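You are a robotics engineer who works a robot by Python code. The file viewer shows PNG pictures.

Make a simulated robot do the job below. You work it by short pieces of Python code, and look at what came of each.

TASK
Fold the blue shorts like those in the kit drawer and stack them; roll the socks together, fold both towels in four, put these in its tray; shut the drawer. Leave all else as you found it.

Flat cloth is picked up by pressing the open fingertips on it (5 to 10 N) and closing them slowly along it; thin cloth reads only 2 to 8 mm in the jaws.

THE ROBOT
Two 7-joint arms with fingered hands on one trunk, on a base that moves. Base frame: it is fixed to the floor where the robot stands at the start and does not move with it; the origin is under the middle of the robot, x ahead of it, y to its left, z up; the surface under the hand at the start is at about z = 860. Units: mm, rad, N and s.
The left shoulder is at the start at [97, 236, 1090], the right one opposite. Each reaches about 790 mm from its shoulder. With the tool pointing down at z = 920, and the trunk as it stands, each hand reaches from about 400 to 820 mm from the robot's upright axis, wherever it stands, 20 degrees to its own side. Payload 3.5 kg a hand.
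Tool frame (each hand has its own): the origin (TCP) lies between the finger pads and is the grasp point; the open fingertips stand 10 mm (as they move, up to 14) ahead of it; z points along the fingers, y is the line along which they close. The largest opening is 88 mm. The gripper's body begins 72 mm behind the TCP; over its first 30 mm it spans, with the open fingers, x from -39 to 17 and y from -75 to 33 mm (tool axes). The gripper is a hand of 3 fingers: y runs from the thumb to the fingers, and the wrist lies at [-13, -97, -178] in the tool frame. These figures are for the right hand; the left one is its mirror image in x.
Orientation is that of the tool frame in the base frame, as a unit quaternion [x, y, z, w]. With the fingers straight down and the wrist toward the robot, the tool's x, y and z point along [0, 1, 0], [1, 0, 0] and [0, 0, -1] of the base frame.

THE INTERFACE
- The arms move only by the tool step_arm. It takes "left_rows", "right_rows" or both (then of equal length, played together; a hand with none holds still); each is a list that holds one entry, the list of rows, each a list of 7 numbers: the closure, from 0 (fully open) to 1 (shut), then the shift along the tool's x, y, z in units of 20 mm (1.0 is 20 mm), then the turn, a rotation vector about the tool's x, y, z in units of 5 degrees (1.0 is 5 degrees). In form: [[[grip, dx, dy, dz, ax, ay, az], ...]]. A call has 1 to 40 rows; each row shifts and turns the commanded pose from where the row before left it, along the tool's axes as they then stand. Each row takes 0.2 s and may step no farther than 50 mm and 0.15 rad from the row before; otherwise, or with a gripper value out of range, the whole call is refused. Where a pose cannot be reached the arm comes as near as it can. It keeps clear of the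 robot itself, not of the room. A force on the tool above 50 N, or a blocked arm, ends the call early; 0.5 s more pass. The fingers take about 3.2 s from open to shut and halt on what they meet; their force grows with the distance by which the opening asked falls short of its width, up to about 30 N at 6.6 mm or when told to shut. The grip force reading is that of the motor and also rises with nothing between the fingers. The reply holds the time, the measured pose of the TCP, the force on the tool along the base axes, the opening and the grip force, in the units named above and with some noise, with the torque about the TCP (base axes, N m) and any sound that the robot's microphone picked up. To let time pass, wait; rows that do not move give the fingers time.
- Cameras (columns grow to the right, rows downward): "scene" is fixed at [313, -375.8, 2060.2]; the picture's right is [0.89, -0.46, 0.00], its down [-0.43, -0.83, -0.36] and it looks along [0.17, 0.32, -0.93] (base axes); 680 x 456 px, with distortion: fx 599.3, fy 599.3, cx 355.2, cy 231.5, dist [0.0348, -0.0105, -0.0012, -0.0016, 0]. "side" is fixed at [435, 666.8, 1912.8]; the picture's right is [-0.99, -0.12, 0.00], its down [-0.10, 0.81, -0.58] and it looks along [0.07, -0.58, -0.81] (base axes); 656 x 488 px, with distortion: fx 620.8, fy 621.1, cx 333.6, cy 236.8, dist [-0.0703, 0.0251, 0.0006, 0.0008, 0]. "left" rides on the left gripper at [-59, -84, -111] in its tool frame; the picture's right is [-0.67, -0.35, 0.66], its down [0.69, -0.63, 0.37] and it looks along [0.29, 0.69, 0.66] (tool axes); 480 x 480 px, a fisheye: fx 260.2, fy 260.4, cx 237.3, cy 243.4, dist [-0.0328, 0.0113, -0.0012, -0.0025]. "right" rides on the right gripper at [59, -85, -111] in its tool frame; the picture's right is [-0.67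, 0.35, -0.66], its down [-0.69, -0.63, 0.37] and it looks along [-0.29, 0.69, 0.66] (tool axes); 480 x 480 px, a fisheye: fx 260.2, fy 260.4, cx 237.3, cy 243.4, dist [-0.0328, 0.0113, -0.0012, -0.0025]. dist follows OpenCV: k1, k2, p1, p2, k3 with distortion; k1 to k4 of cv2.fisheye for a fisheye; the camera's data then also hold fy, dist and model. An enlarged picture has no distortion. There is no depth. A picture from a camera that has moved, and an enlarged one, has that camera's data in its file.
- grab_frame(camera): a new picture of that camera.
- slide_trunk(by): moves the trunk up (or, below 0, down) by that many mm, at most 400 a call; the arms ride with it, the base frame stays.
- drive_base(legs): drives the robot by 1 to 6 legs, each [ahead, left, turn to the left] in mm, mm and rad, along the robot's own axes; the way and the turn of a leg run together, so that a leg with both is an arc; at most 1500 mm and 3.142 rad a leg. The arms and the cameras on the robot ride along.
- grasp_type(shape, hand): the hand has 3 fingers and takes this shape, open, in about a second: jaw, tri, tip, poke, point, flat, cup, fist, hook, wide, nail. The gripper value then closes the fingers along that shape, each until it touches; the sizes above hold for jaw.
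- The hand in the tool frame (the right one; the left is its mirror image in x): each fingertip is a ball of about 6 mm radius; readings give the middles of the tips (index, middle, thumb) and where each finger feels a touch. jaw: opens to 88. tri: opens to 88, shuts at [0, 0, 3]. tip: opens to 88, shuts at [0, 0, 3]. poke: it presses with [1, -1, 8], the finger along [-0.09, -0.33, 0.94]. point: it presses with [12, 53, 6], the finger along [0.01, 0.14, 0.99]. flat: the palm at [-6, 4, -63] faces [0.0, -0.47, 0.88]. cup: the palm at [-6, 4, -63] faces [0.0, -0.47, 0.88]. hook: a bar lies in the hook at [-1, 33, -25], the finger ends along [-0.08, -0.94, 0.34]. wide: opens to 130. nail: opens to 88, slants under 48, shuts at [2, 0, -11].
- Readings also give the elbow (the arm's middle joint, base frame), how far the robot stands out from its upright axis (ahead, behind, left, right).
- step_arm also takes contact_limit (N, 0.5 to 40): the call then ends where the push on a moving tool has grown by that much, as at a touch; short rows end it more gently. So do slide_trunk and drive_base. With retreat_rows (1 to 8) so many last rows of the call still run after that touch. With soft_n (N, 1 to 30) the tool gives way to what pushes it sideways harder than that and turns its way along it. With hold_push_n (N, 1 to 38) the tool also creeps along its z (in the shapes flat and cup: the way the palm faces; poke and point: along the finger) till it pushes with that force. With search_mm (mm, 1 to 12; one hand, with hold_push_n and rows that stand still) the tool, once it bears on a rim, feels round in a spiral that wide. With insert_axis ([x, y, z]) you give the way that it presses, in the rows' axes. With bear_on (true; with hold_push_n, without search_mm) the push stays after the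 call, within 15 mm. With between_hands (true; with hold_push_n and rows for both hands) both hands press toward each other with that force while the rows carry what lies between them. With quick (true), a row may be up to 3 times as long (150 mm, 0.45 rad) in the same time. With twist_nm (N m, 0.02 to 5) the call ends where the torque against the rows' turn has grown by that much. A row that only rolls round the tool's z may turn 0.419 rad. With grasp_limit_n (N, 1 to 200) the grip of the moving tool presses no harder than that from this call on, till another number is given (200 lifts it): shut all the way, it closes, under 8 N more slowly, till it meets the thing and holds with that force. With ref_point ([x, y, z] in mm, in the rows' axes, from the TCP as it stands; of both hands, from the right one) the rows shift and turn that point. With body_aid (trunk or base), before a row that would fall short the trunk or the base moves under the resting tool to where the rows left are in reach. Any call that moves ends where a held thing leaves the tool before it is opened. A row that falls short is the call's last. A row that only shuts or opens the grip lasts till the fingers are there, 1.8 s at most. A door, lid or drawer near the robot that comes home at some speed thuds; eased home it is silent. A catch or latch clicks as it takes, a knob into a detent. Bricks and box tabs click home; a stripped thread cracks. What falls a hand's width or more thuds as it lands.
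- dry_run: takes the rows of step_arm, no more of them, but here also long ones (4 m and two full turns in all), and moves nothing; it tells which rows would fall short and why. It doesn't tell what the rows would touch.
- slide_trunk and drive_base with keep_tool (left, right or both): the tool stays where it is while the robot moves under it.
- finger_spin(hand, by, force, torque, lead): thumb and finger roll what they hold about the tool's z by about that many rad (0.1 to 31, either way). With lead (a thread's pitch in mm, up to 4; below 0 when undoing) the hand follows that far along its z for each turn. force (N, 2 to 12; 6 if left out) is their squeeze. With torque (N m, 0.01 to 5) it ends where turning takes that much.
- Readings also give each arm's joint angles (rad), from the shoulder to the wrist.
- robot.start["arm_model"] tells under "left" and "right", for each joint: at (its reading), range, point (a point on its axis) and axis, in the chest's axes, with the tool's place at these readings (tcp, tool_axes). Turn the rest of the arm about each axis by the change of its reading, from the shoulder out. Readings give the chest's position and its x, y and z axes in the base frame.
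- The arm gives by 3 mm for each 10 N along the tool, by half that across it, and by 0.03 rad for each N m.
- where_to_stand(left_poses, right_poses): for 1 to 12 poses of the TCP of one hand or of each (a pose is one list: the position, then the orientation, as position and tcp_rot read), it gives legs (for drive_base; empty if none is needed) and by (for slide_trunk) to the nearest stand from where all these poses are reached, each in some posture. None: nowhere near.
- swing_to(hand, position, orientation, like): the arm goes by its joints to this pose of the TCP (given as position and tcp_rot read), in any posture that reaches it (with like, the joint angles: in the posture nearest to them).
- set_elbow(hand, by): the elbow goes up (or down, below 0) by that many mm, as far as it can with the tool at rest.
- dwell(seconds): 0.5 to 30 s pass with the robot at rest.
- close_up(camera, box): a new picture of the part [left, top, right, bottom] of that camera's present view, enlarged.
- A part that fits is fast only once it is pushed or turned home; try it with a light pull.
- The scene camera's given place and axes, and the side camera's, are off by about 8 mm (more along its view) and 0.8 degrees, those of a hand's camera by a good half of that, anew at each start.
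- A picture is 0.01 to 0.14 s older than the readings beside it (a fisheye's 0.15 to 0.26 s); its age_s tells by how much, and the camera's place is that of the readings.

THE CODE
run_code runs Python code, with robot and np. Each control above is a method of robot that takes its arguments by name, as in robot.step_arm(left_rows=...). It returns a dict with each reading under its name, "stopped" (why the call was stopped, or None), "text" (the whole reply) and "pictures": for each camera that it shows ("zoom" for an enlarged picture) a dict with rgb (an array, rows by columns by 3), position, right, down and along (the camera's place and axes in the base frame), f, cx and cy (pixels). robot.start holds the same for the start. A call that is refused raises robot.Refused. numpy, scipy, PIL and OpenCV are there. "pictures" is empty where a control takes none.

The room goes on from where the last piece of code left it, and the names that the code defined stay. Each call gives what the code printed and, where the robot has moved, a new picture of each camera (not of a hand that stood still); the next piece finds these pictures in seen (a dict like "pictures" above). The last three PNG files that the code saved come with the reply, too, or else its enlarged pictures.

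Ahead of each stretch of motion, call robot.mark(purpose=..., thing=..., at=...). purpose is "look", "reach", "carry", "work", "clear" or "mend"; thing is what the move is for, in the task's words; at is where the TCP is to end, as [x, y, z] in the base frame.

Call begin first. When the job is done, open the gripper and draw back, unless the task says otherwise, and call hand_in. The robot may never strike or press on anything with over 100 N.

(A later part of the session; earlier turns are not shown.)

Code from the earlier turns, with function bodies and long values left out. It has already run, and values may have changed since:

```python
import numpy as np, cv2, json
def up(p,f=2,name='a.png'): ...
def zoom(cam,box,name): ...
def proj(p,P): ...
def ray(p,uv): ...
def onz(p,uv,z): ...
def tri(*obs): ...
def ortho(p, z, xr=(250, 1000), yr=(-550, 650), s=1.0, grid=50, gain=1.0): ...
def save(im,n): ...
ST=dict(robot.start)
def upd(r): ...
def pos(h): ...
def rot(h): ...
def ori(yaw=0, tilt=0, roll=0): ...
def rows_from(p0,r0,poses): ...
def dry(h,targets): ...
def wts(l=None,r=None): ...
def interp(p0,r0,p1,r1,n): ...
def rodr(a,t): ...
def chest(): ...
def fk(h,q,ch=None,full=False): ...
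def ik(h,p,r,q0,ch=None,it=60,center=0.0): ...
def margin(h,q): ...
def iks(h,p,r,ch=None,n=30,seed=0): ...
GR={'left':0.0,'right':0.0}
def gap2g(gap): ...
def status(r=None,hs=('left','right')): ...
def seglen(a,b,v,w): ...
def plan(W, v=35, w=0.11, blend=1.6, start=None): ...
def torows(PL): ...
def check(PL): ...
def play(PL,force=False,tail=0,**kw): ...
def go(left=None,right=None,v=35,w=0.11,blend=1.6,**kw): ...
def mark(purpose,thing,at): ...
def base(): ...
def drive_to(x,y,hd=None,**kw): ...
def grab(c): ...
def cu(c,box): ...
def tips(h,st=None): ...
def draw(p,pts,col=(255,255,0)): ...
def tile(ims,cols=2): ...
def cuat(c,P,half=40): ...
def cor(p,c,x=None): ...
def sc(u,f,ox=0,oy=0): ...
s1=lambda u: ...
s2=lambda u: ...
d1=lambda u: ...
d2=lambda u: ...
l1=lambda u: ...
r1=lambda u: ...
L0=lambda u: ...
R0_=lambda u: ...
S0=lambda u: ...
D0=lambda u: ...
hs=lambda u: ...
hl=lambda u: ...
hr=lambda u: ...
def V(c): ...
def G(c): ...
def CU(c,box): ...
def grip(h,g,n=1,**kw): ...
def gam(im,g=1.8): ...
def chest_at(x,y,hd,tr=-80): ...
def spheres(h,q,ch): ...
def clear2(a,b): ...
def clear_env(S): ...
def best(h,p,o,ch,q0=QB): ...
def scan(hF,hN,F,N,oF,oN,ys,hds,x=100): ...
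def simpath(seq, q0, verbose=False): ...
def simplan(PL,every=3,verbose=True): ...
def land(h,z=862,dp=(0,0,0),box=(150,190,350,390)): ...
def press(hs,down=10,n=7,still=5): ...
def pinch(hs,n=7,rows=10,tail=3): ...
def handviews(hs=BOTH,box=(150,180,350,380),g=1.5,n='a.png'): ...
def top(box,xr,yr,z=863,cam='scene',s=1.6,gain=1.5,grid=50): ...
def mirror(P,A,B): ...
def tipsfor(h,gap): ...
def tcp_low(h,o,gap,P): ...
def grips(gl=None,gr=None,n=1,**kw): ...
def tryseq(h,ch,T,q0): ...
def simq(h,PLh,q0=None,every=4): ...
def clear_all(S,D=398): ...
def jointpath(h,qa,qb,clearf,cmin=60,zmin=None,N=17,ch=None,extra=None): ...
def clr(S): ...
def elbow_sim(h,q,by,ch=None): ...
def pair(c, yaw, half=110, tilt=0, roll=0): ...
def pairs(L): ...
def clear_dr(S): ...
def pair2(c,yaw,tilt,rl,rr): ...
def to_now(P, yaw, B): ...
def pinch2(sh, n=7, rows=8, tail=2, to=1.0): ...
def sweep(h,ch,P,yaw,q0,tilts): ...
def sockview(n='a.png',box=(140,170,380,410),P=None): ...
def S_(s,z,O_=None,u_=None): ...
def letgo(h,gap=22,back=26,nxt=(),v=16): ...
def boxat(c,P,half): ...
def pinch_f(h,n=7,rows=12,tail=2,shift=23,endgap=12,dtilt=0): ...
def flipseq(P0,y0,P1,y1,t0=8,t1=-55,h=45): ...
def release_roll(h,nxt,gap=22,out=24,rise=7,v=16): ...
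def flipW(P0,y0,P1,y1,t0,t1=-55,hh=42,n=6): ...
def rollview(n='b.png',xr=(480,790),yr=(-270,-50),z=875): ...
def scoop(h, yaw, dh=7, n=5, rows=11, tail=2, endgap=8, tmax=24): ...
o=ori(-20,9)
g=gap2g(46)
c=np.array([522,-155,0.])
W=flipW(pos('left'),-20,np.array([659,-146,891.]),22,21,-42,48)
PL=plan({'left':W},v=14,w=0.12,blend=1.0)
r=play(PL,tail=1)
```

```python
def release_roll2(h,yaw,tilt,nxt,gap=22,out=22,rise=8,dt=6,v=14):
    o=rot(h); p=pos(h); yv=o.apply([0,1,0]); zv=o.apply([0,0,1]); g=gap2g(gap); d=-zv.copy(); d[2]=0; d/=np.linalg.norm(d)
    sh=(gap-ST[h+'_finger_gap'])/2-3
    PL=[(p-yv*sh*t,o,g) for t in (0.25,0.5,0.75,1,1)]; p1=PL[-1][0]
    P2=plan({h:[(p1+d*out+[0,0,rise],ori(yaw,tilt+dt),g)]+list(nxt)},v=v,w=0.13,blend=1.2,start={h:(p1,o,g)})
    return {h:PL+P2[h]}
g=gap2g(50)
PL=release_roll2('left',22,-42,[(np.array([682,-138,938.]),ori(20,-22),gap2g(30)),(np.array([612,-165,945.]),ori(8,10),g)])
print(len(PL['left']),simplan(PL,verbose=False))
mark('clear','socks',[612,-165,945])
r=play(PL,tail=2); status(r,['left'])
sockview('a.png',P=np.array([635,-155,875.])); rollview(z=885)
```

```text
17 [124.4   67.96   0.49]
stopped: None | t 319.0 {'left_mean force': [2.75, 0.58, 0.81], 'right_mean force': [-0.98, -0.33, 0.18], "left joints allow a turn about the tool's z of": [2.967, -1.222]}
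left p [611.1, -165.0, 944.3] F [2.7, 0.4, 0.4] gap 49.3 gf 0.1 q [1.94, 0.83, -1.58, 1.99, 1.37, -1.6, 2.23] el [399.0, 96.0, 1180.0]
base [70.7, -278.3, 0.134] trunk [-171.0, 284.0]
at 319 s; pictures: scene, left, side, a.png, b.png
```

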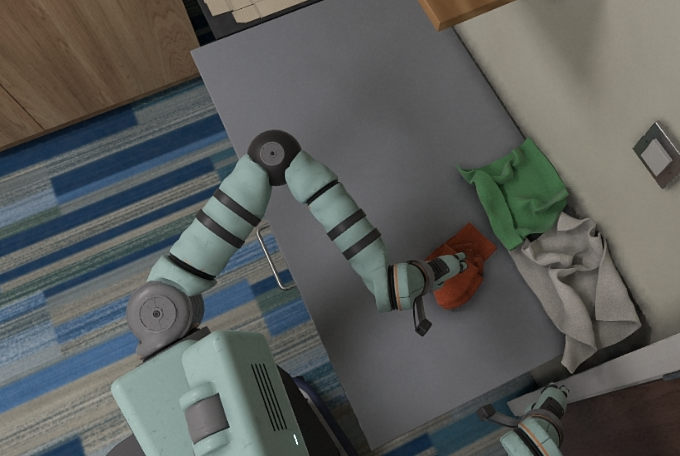

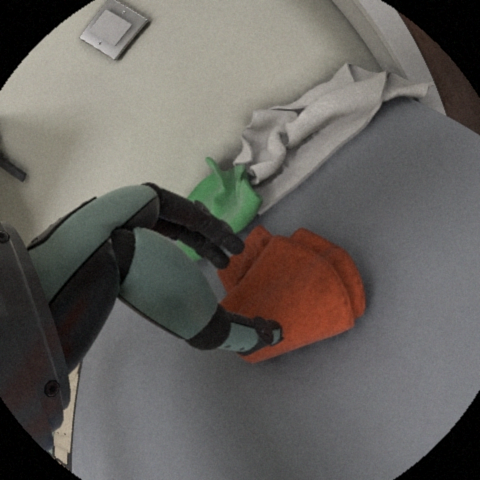

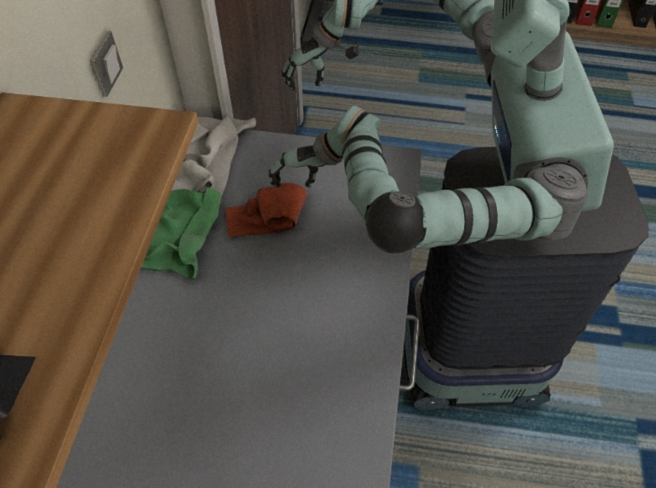

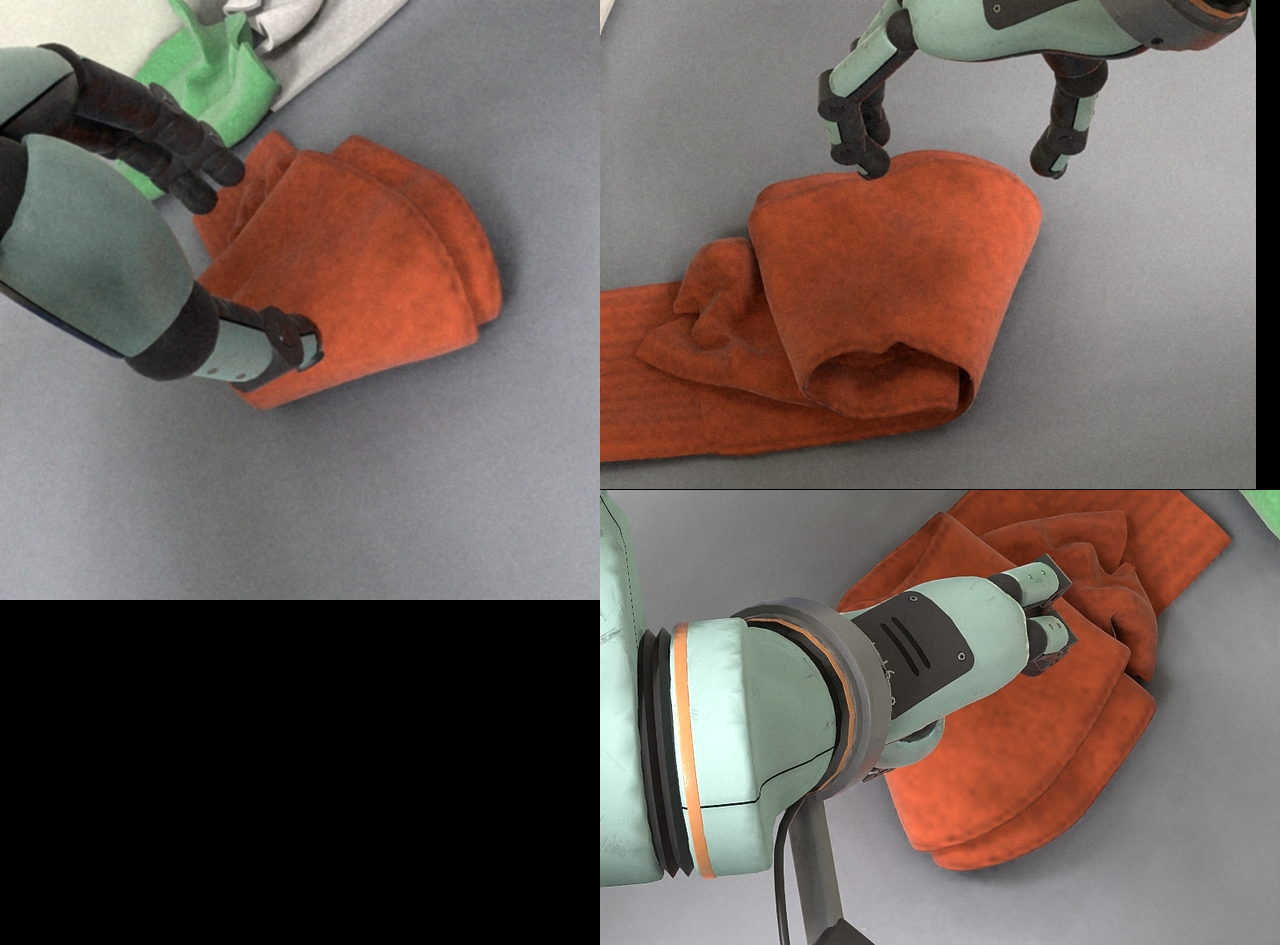

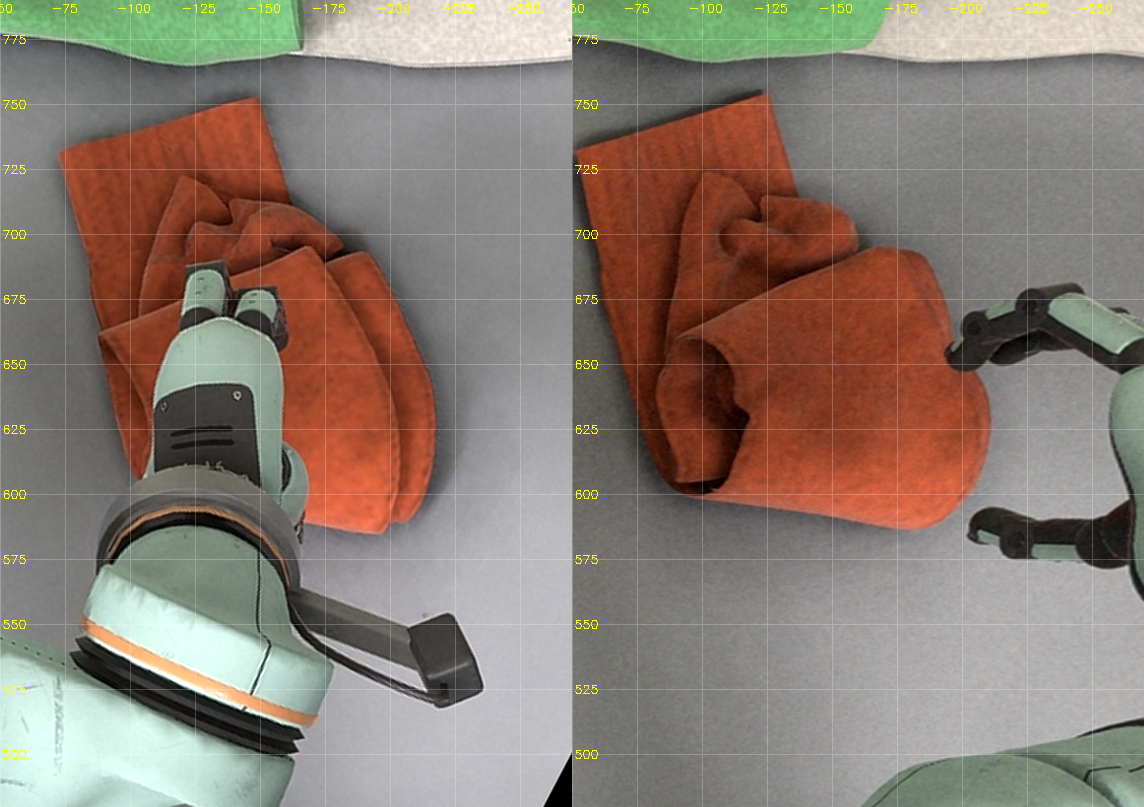

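```python
def scoop_t(h,yaw,dh=8,rows=10,tail=1,endgap=8,tmax=26,n=0):
    # close with the thumb staying put and the fingers staying low
    p=pos(h); o0=rot(h); g0=GR[h]; gap0=ST[h+'_finger_gap']; ge=gap2g(endgap)
    t0=np.degrees(np.arcsin(o0.apply([0,1,0])[2])); F=p+o0.apply([0,-gap0/2-6,3]); PL=[]
    tl=lambda gp: np.degrees(np.arcsin(dh/(gp+12)))
    for g_ in np.linspace(g0,1,rows+1)[1:]:
        fr=min(1,(g_-g0)/(ge-g0)); gp=gap0+(endgap-gap0)*fr; t=max(-tmax,t0-tl(gp)+tl(gap0)); o=ori(yaw,t)
        PL.append((F-o.apply([0,-gp/2-6,3]),o,float(g_)))
    return play({h:PL},tail=tail,**({'hold_push_n':n} if n else {}))
o=ori(22,-8); g=gap2g(42); c=np.array([665,-131.5,0.])
PL=plan({'left':[(c+[0,0,925],o,g),(c+[0,0,886],o,g)]},v=14,w=0.13,blend=1.0); print(simplan(PL,verbose=False))
mark('mend','socks',c+[0,0,886])
r=play(PL,tail=1); status(r,['left']); print(tips('left').round(1),ST['left_torque'])
sockview('a.png')
```

```text
[125.71  75.31   0.56]
stopped: None | t 321.7 {"left joints allow a turn about the tool's z of": [2.094, -1.222]}
left p [664.8, -130.7, 886.5] F [-0.4, -0.1, 2.6] gap 41.5 gf 0.0 q [1.84, 0.71, -1.57, 1.51, 1.66, -1.52, 1.97] el [417.0, 75.0, 1142.0]
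base [70.7, -278.3, 0.134] trunk [-171.0, 284.0]
[[ 690.7 -125.   878.1]
 [ 685.3 -112.5  879.7]
 [ 638.3 -141.1  888.3]] [0.04, 0.08, 0.06]
at 322 s; pictures: scene, left, side, a.png
```

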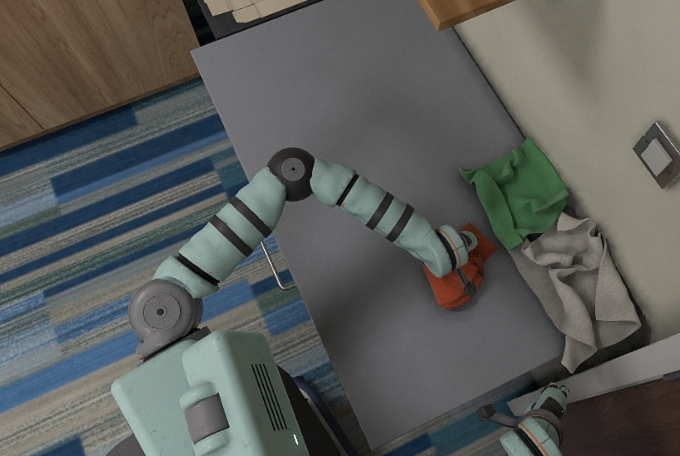

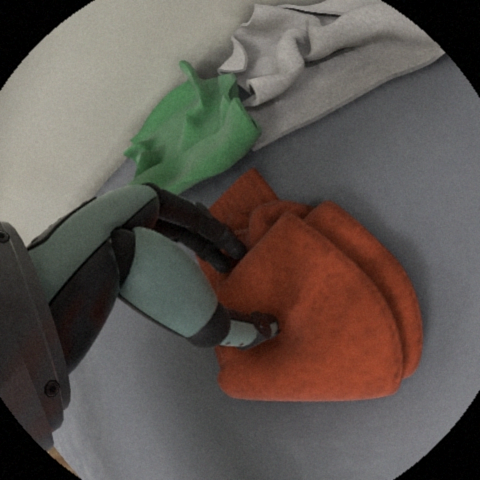

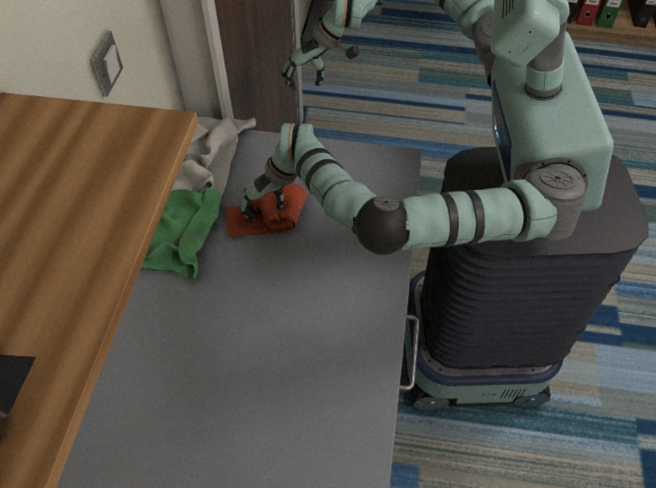

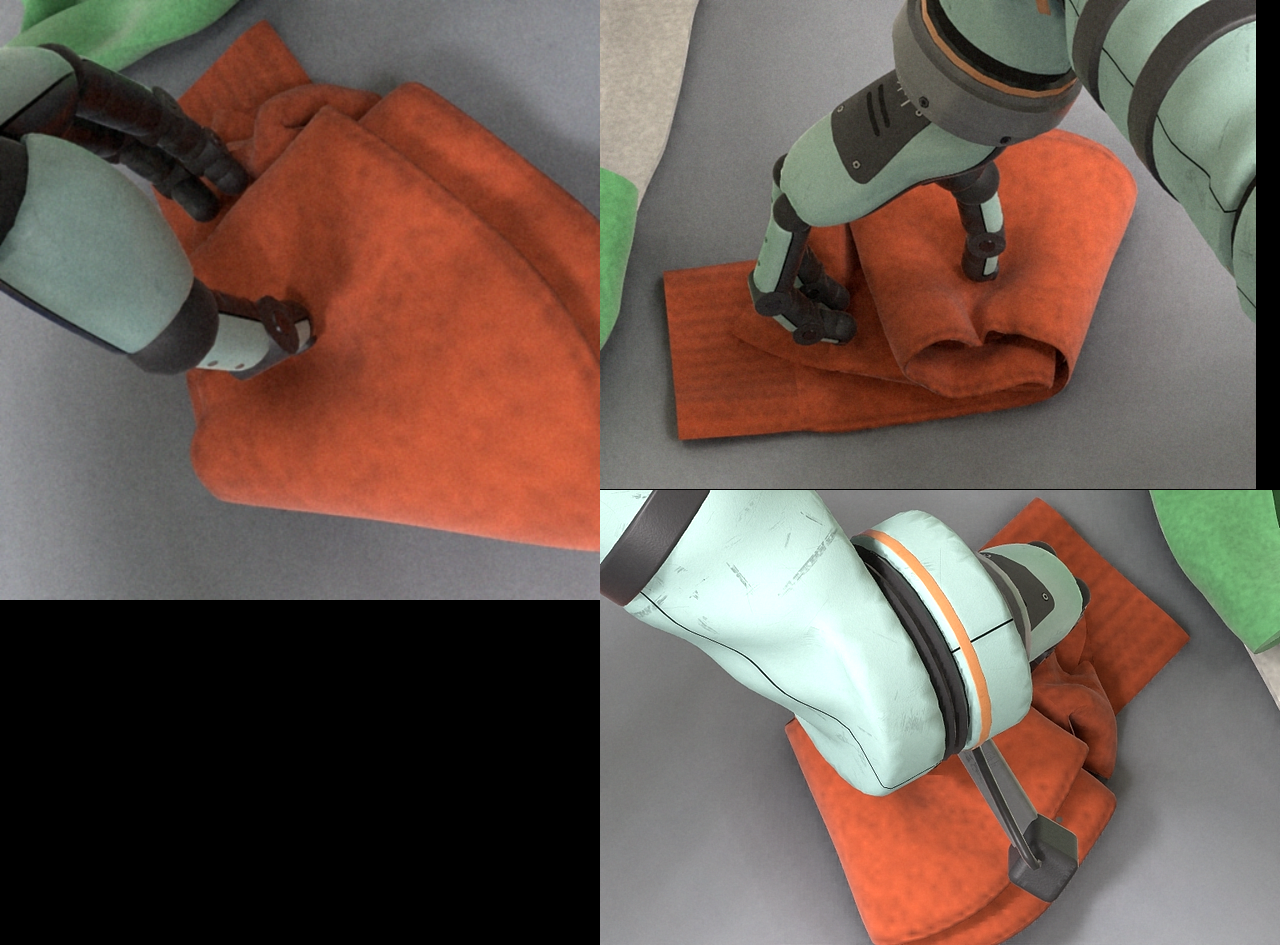

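```python
r=scoop_t('left',22,dh=7,rows=10); status(r,['left']); print(tips('left').round(1))
sockview('a.png')
```

```text
stopped: None | t 324.8 {'left_mean force': [0.14, 1.66, 1.1], 'right_mean force': [-0.97, -0.29, 0.07], "left joints allow a turn about the tool's z of": [1.92, -1.047]}
left p [650.0, -137.4, 886.2] F [0.2, 1.6, 1.1] gap 7.8 gf 30.2 q [1.82, 0.69, -1.52, 1.38, 1.92, -1.57, 1.82] el [419.0, 70.0, 1136.0]
base [70.7, -278.3, 0.134] trunk [-171.0, 284.0]
[[ 659.7 -138.9  880. ]
 [ 653.8 -125.7  881. ]
 [ 646.6 -141.   888.1]]
at 325 s; pictures: scene, left, side, a.png
```

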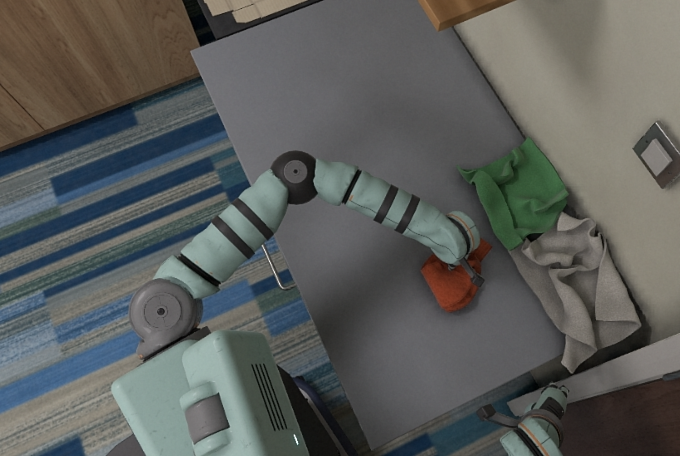

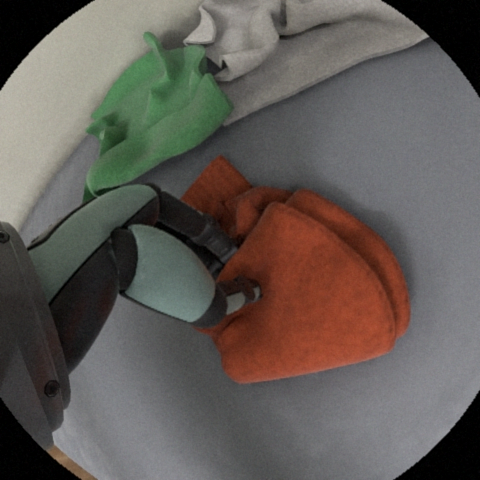

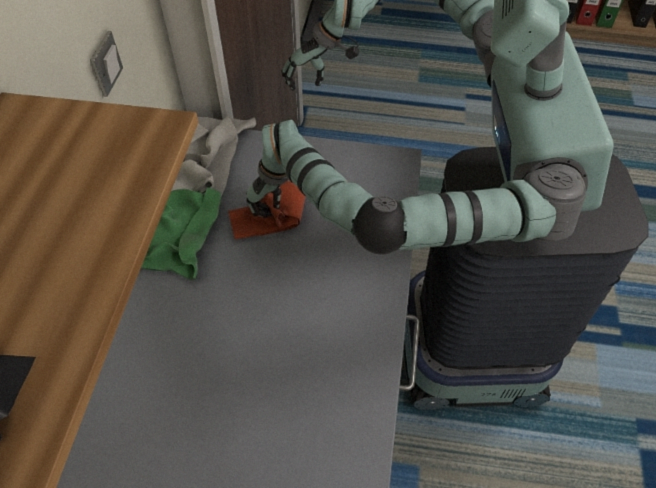

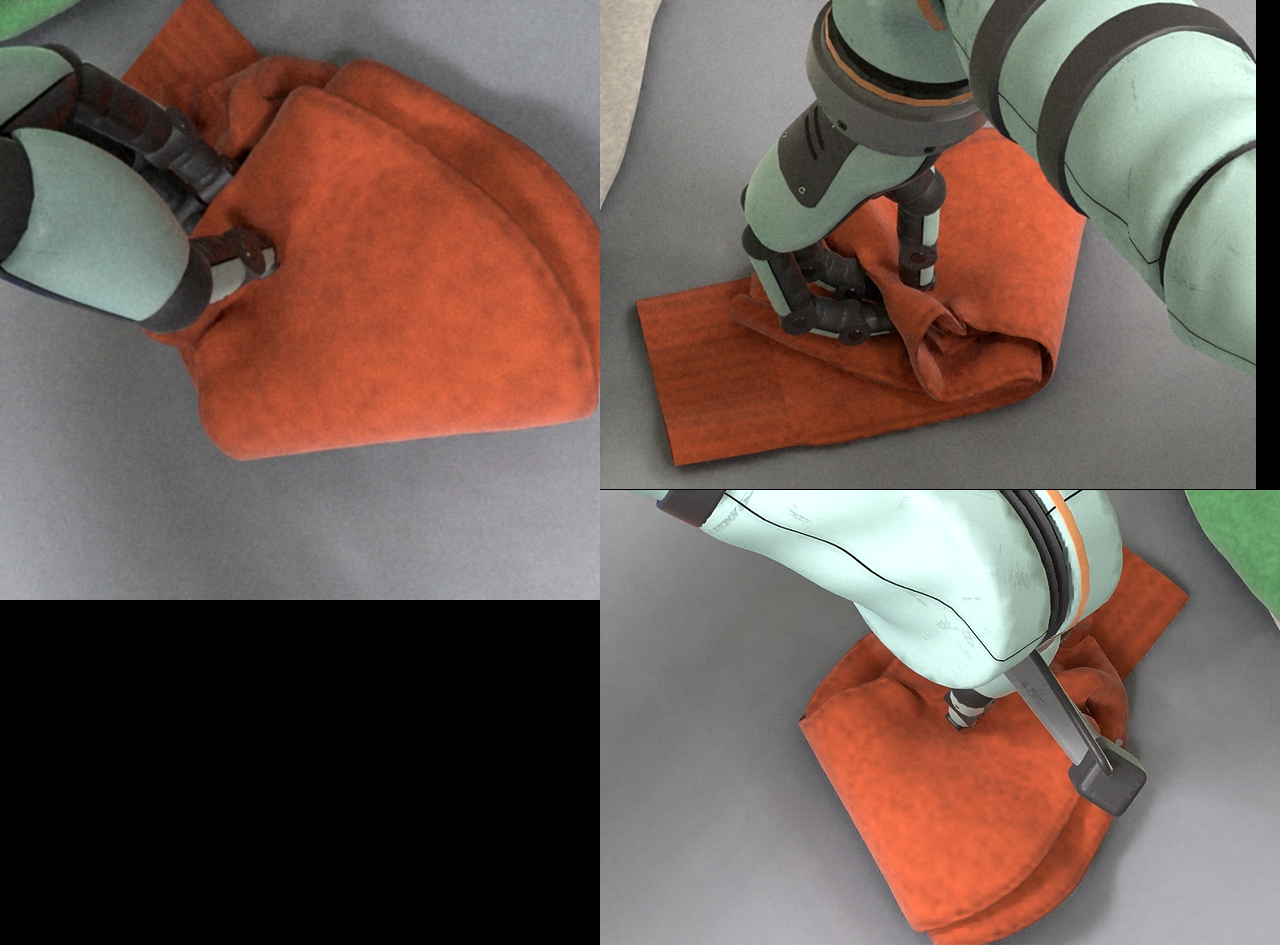

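```python
W=flipW(pos('left'),22,np.array([534,-146,881.]),-18,-20,14,44)
PL=plan({'left':W},v=16,w=0.13,blend=1.0); print(len(PL['left']),simplan(PL,verbose=False))
mark('mend','socks',W[-1][0])
r=play(PL,tail=0); 
p=pos('left'); o=rot(h:='left'); g=gap2g(30)
PL={'left':[(p-o.apply([0,1,0])*3*t,o,g) for t in (0.3,0.6,1,1)]}
P2=plan({'left':[(p+[-12,4,22],o,g),(np.array([545,-152,925.]),ori(-18,2),gap2g(40)),(np.array([565,-160,930.]),ori(-18,-8),gap2g(42))]},v=16,w=0.13,blend=1.2,start={'left':(PL['left'][-1][0],o,g)})
PL['left']+=P2['left']; print(simplan(PL,verbose=False))
r=play(PL,tail=2); status(r,['left'])
sockview('a.png',P=np.array([585,-155,875.])); rollview(z=878)
```

```text
12 [155.47  63.09   0.18]
[168.92  63.23   0.14]
stopped: None | t 332.6 {'left_mean force': [-1.32, 0.09, 0.47], 'right_mean force': [-0.92, -0.37, -0.14], "left joints allow a turn about the tool's z of": [1.92, -1.745]}
left p [564.4, -160.5, 930.1] F [-0.6, 0.3, 0.0] gap 42.2 gf 0.1 q [1.91, 0.96, -1.53, 1.98, 1.66, -1.26, 1.44] el [380.0, 131.0, 1179.0]
base [70.7, -278.3, 0.134] trunk [-171.0, 284.0]
at 333 s; pictures: scene, left, side, a.png, b.png
```

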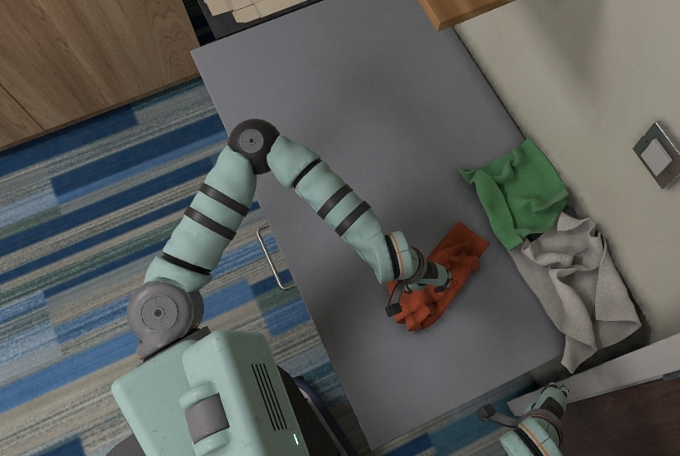

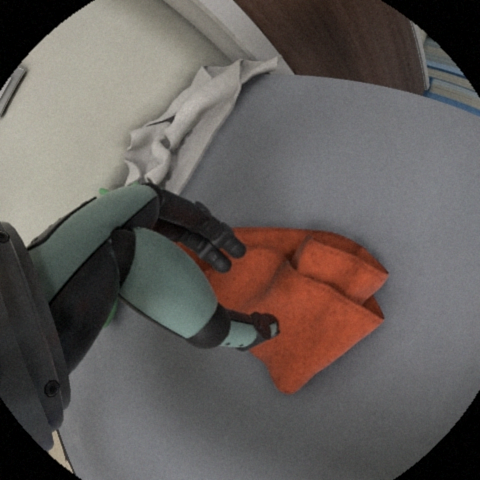

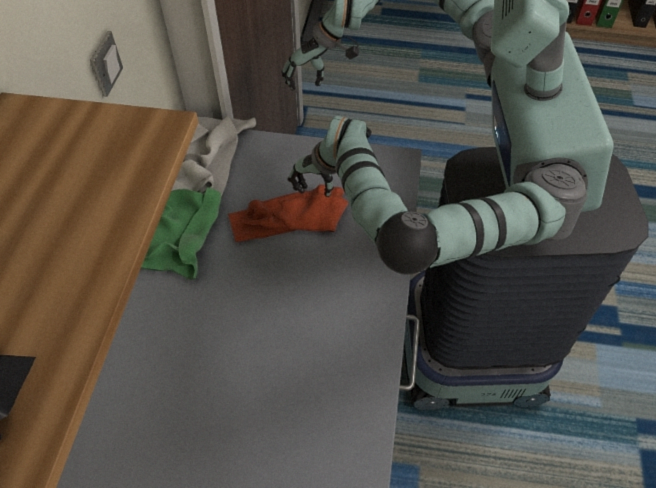

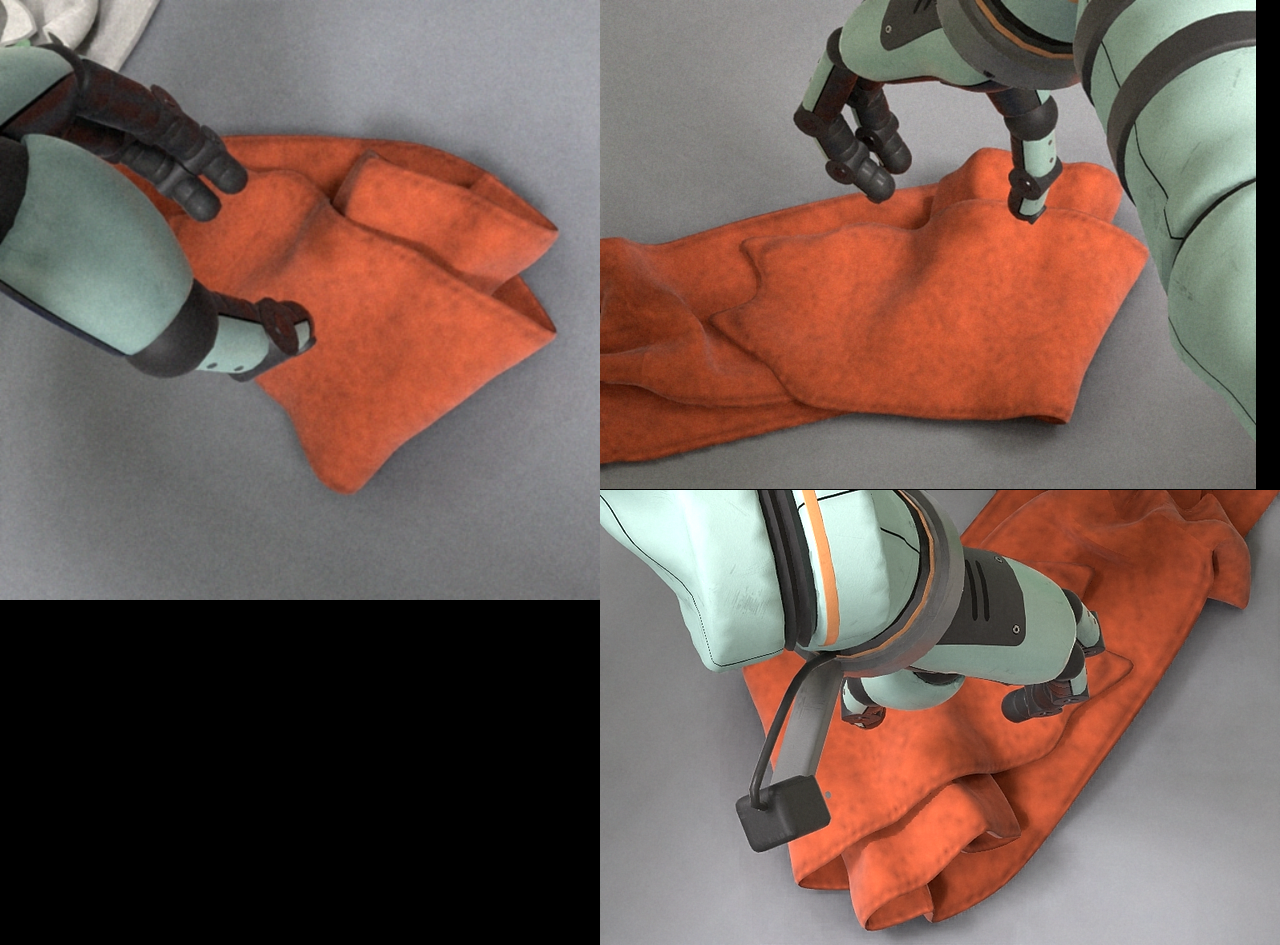

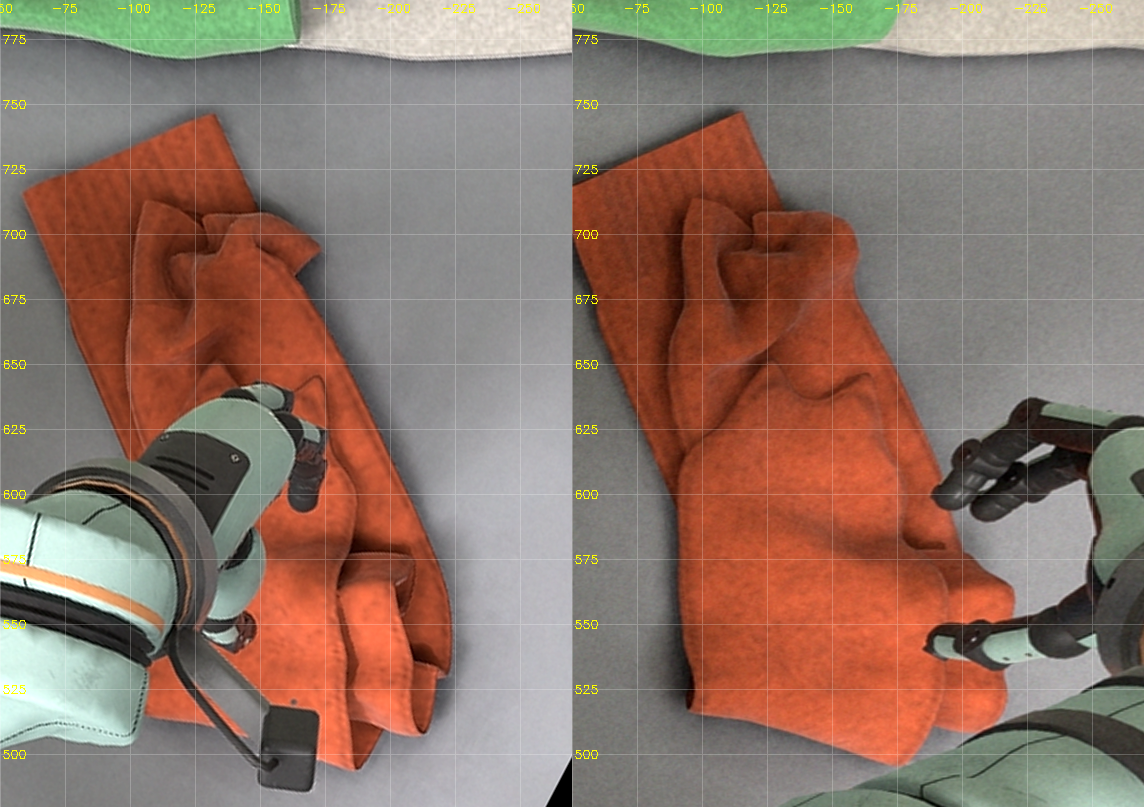

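```python
o=ori(-10,-5); g=gap2g(40); c=np.array([577,-152,0.])
PL=plan({'left':[(c+[-1,-2,908],o,g),(c+[0,0,882.5],o,g)]},v=14,w=0.13,blend=1.0); print(simplan(PL,verbose=False))
mark('mend','socks',c+[0,0,882])
r=play(PL,tail=1); print(tips('left').round(1),ST['left_ft_force'])
sockview('a.png')
r=scoop_t('left',-10,dh=5,rows=10); status(r,['left']); print(tips('left').round(1))
sockview('b.png')
```

```text
[168.24  71.5    0.54]
[[ 601.2 -161.1  876.7]
 [ 602.8 -146.6  876.8]
 [ 550.  -147.5  881.5]] [0.9, 1.3, 1.6]
stopped: None | t 337.1 {'left_mean force': [0.16, 1.4, -0.43], 'right_mean force': [-0.78, -0.15, -0.18], "left joints allow a turn about the tool's z of": [1.92, -1.745]}
left p [561.1, -149.5, 881.9] F [0.2, 1.3, 0.1] gap 2.4 gf 30.2 q [1.85, 0.9, -1.6, 1.92, 1.66, -1.3, 1.57] el [390.0, 123.0, 1159.0]
base [70.7, -278.3, 0.134] trunk [-171.0, 284.0]
[[ 566.1 -155.7  878. ]
 [ 565.6 -142.9  880.4]
 [ 561.1 -150.9  881.3]]
at 337 s; pictures: scene, left, side, a.png, b.png
```

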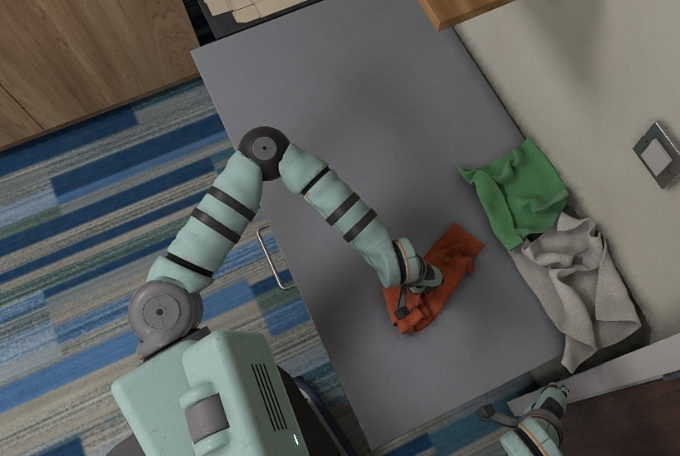

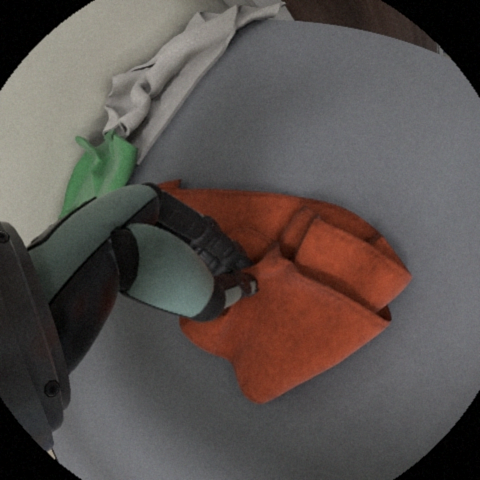

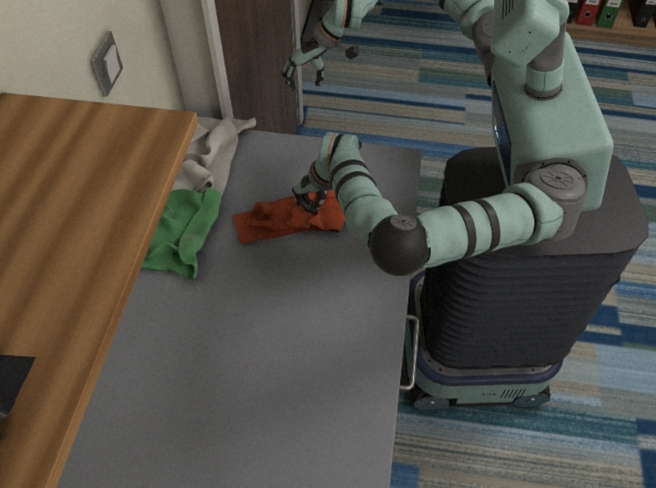

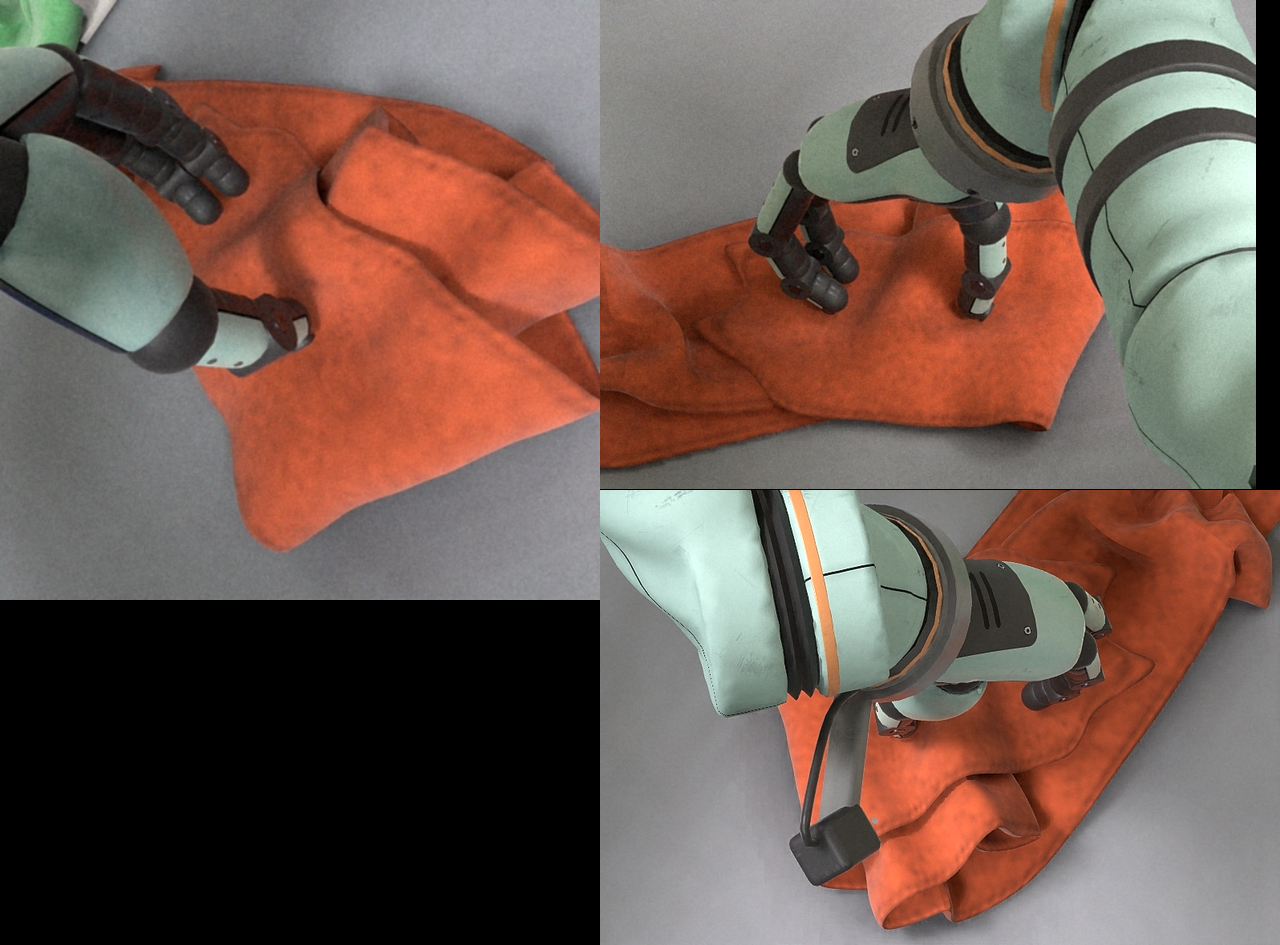

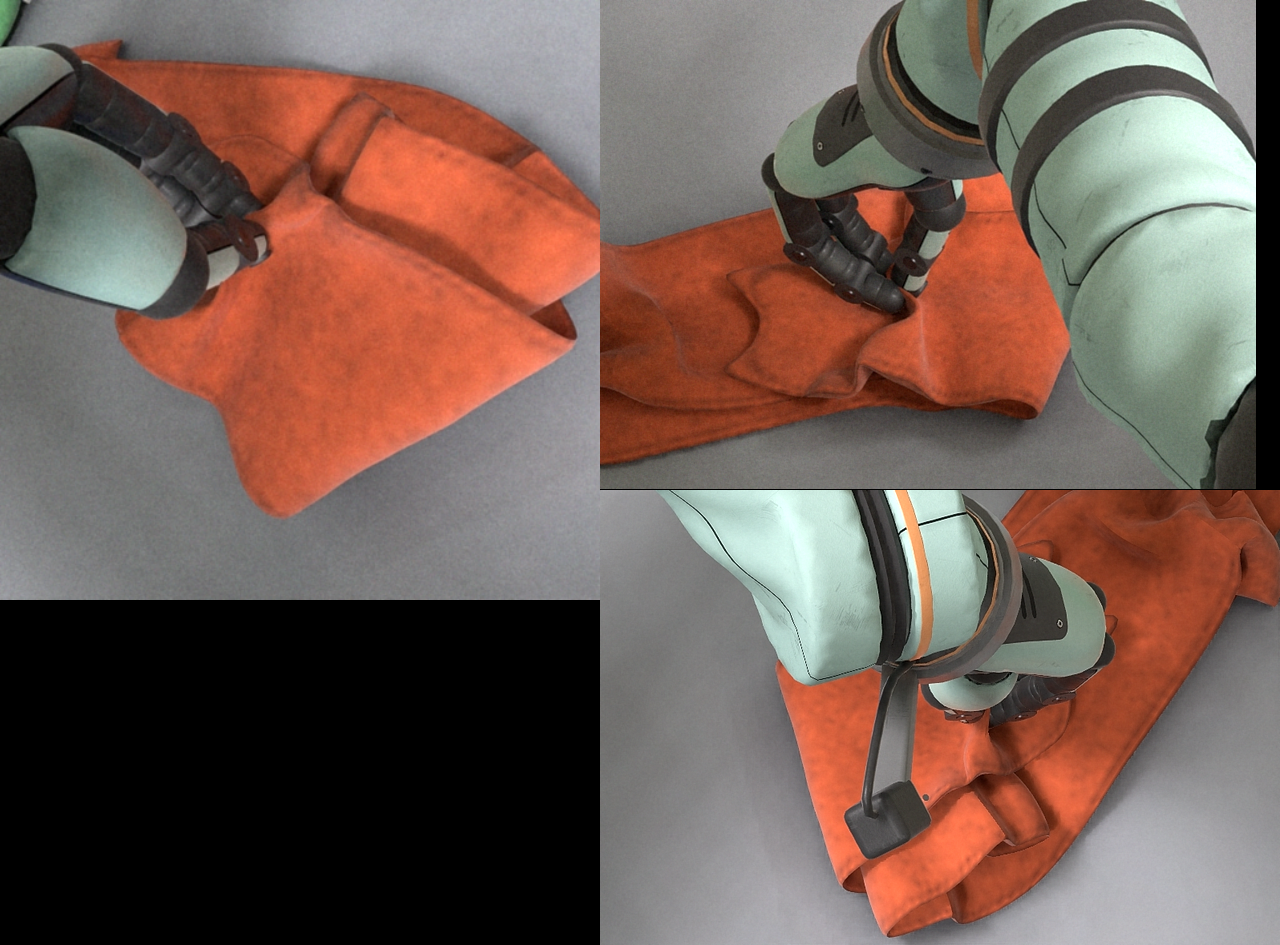

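```python
W=[(np.array([545,-146,912.]),ori(-11,-16),1.0),(np.array([524,-142,940.]),ori(-12,-14),1.0)]
PL=plan({'left':W},v=12,w=0.12,blend=1.0); print(simplan(PL,verbose=False))
r=play(PL,tail=1); status(r,['left'])
sockview('a.png',P=np.array([545,-150,895.]))
```

```text
[170.47  74.29   0.45]
stopped: None | t 339.5 {"left joints allow a turn about the tool's z of": [1.745, -1.571]}
left p [524.2, -141.5, 939.8] F [0.7, -0.9, -1.6] gap 2.0 gf 29.6 q [1.97, 1.02, -1.56, 2.07, 1.82, -1.37, 1.58] el [365.0, 142.0, 1198.0]
base [70.7, -278.3, 0.134] trunk [-171.0, 284.0]
at 340 s; pictures: scene, left, side, a.png
```

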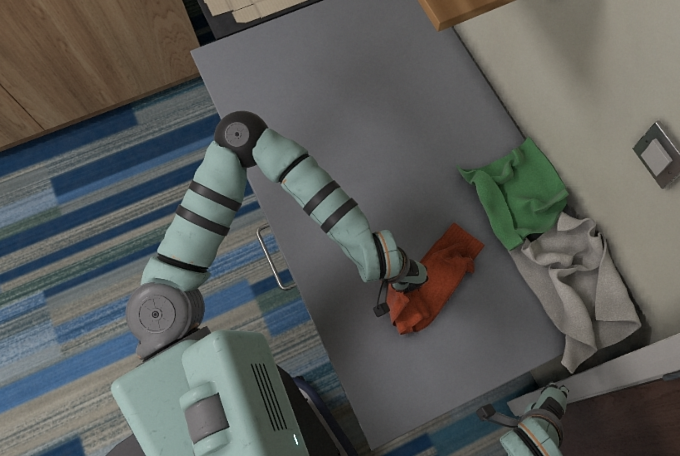

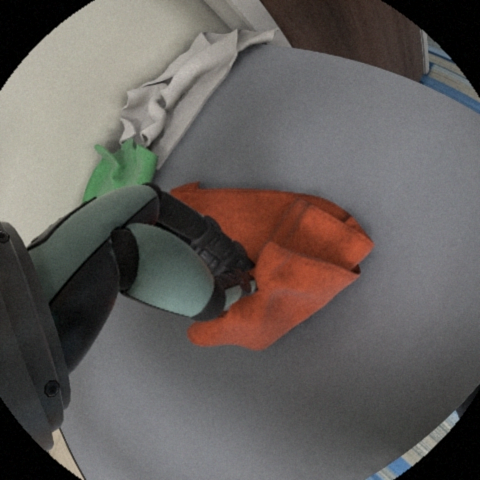

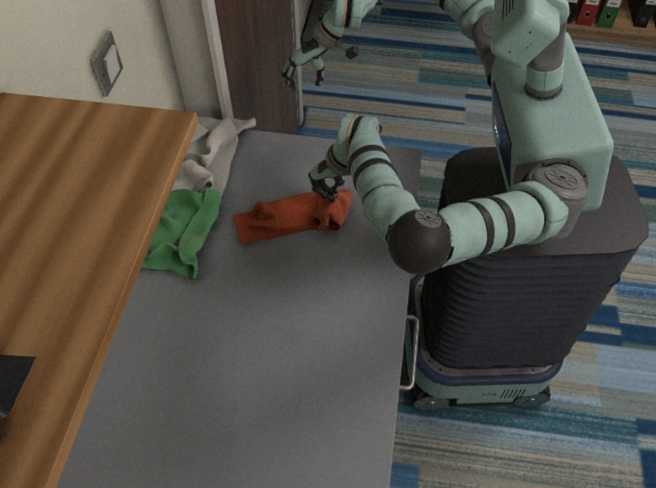

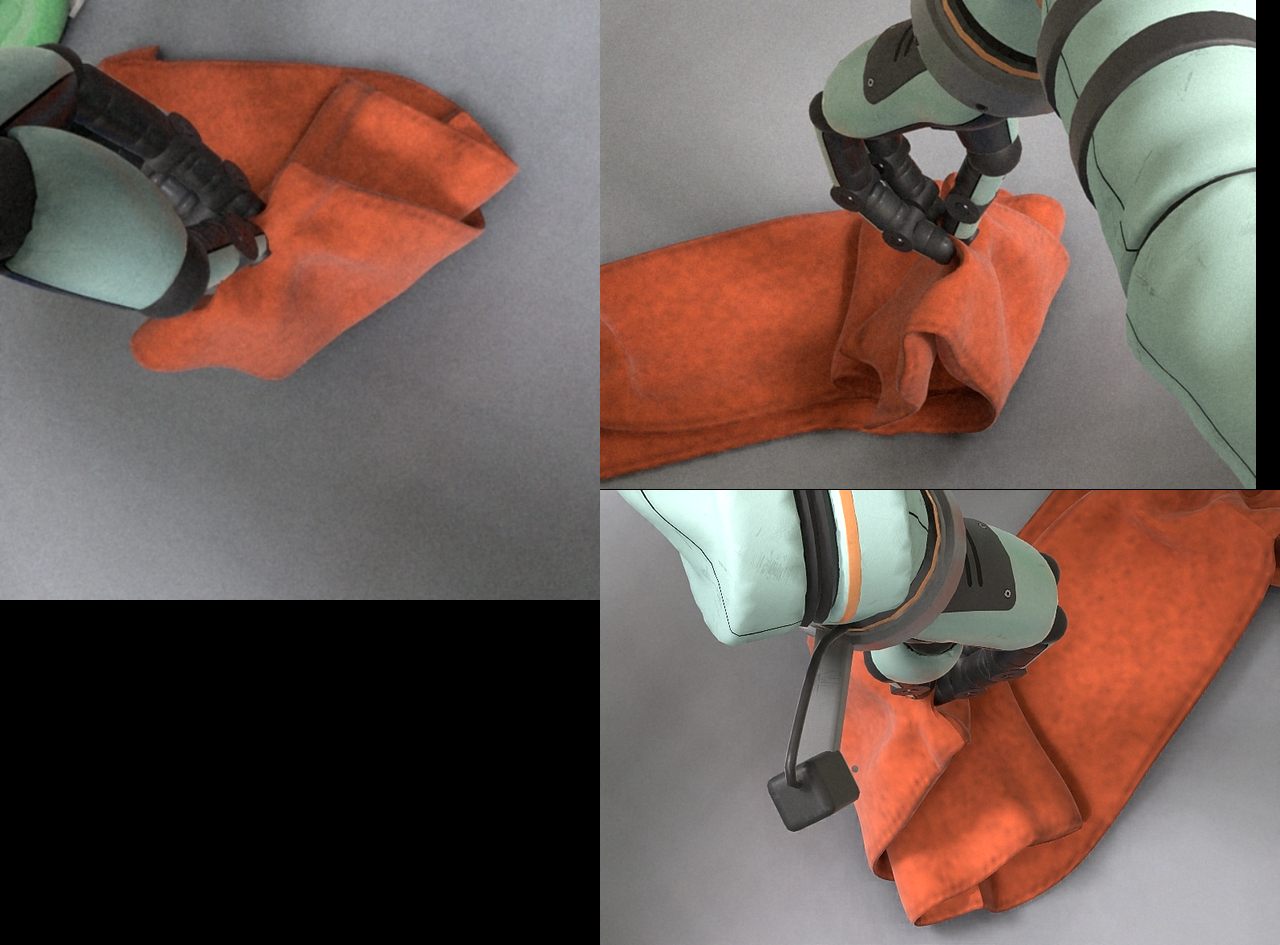

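```python
a=CU('side',[300,180,370,240]); A=gam(a['rgb'],2.0)
pts=[[x,-110,865] for x in (500,525,550,575,600)]+[[x,-145,885] for x in (500,525,550,575)]
save(cv2.resize(draw(dict(a,rgb=A),pts),None,fx=1.8,fy=1.8),'a.png')
b=V('right'); x,y=np.ravel(proj(G('right'),np.array([[540,-150,890.]])))[:2]; print(x,y)
```

```text
-26.247509570647026 88.08978717710716
at 340 s; pictures: a.png
```

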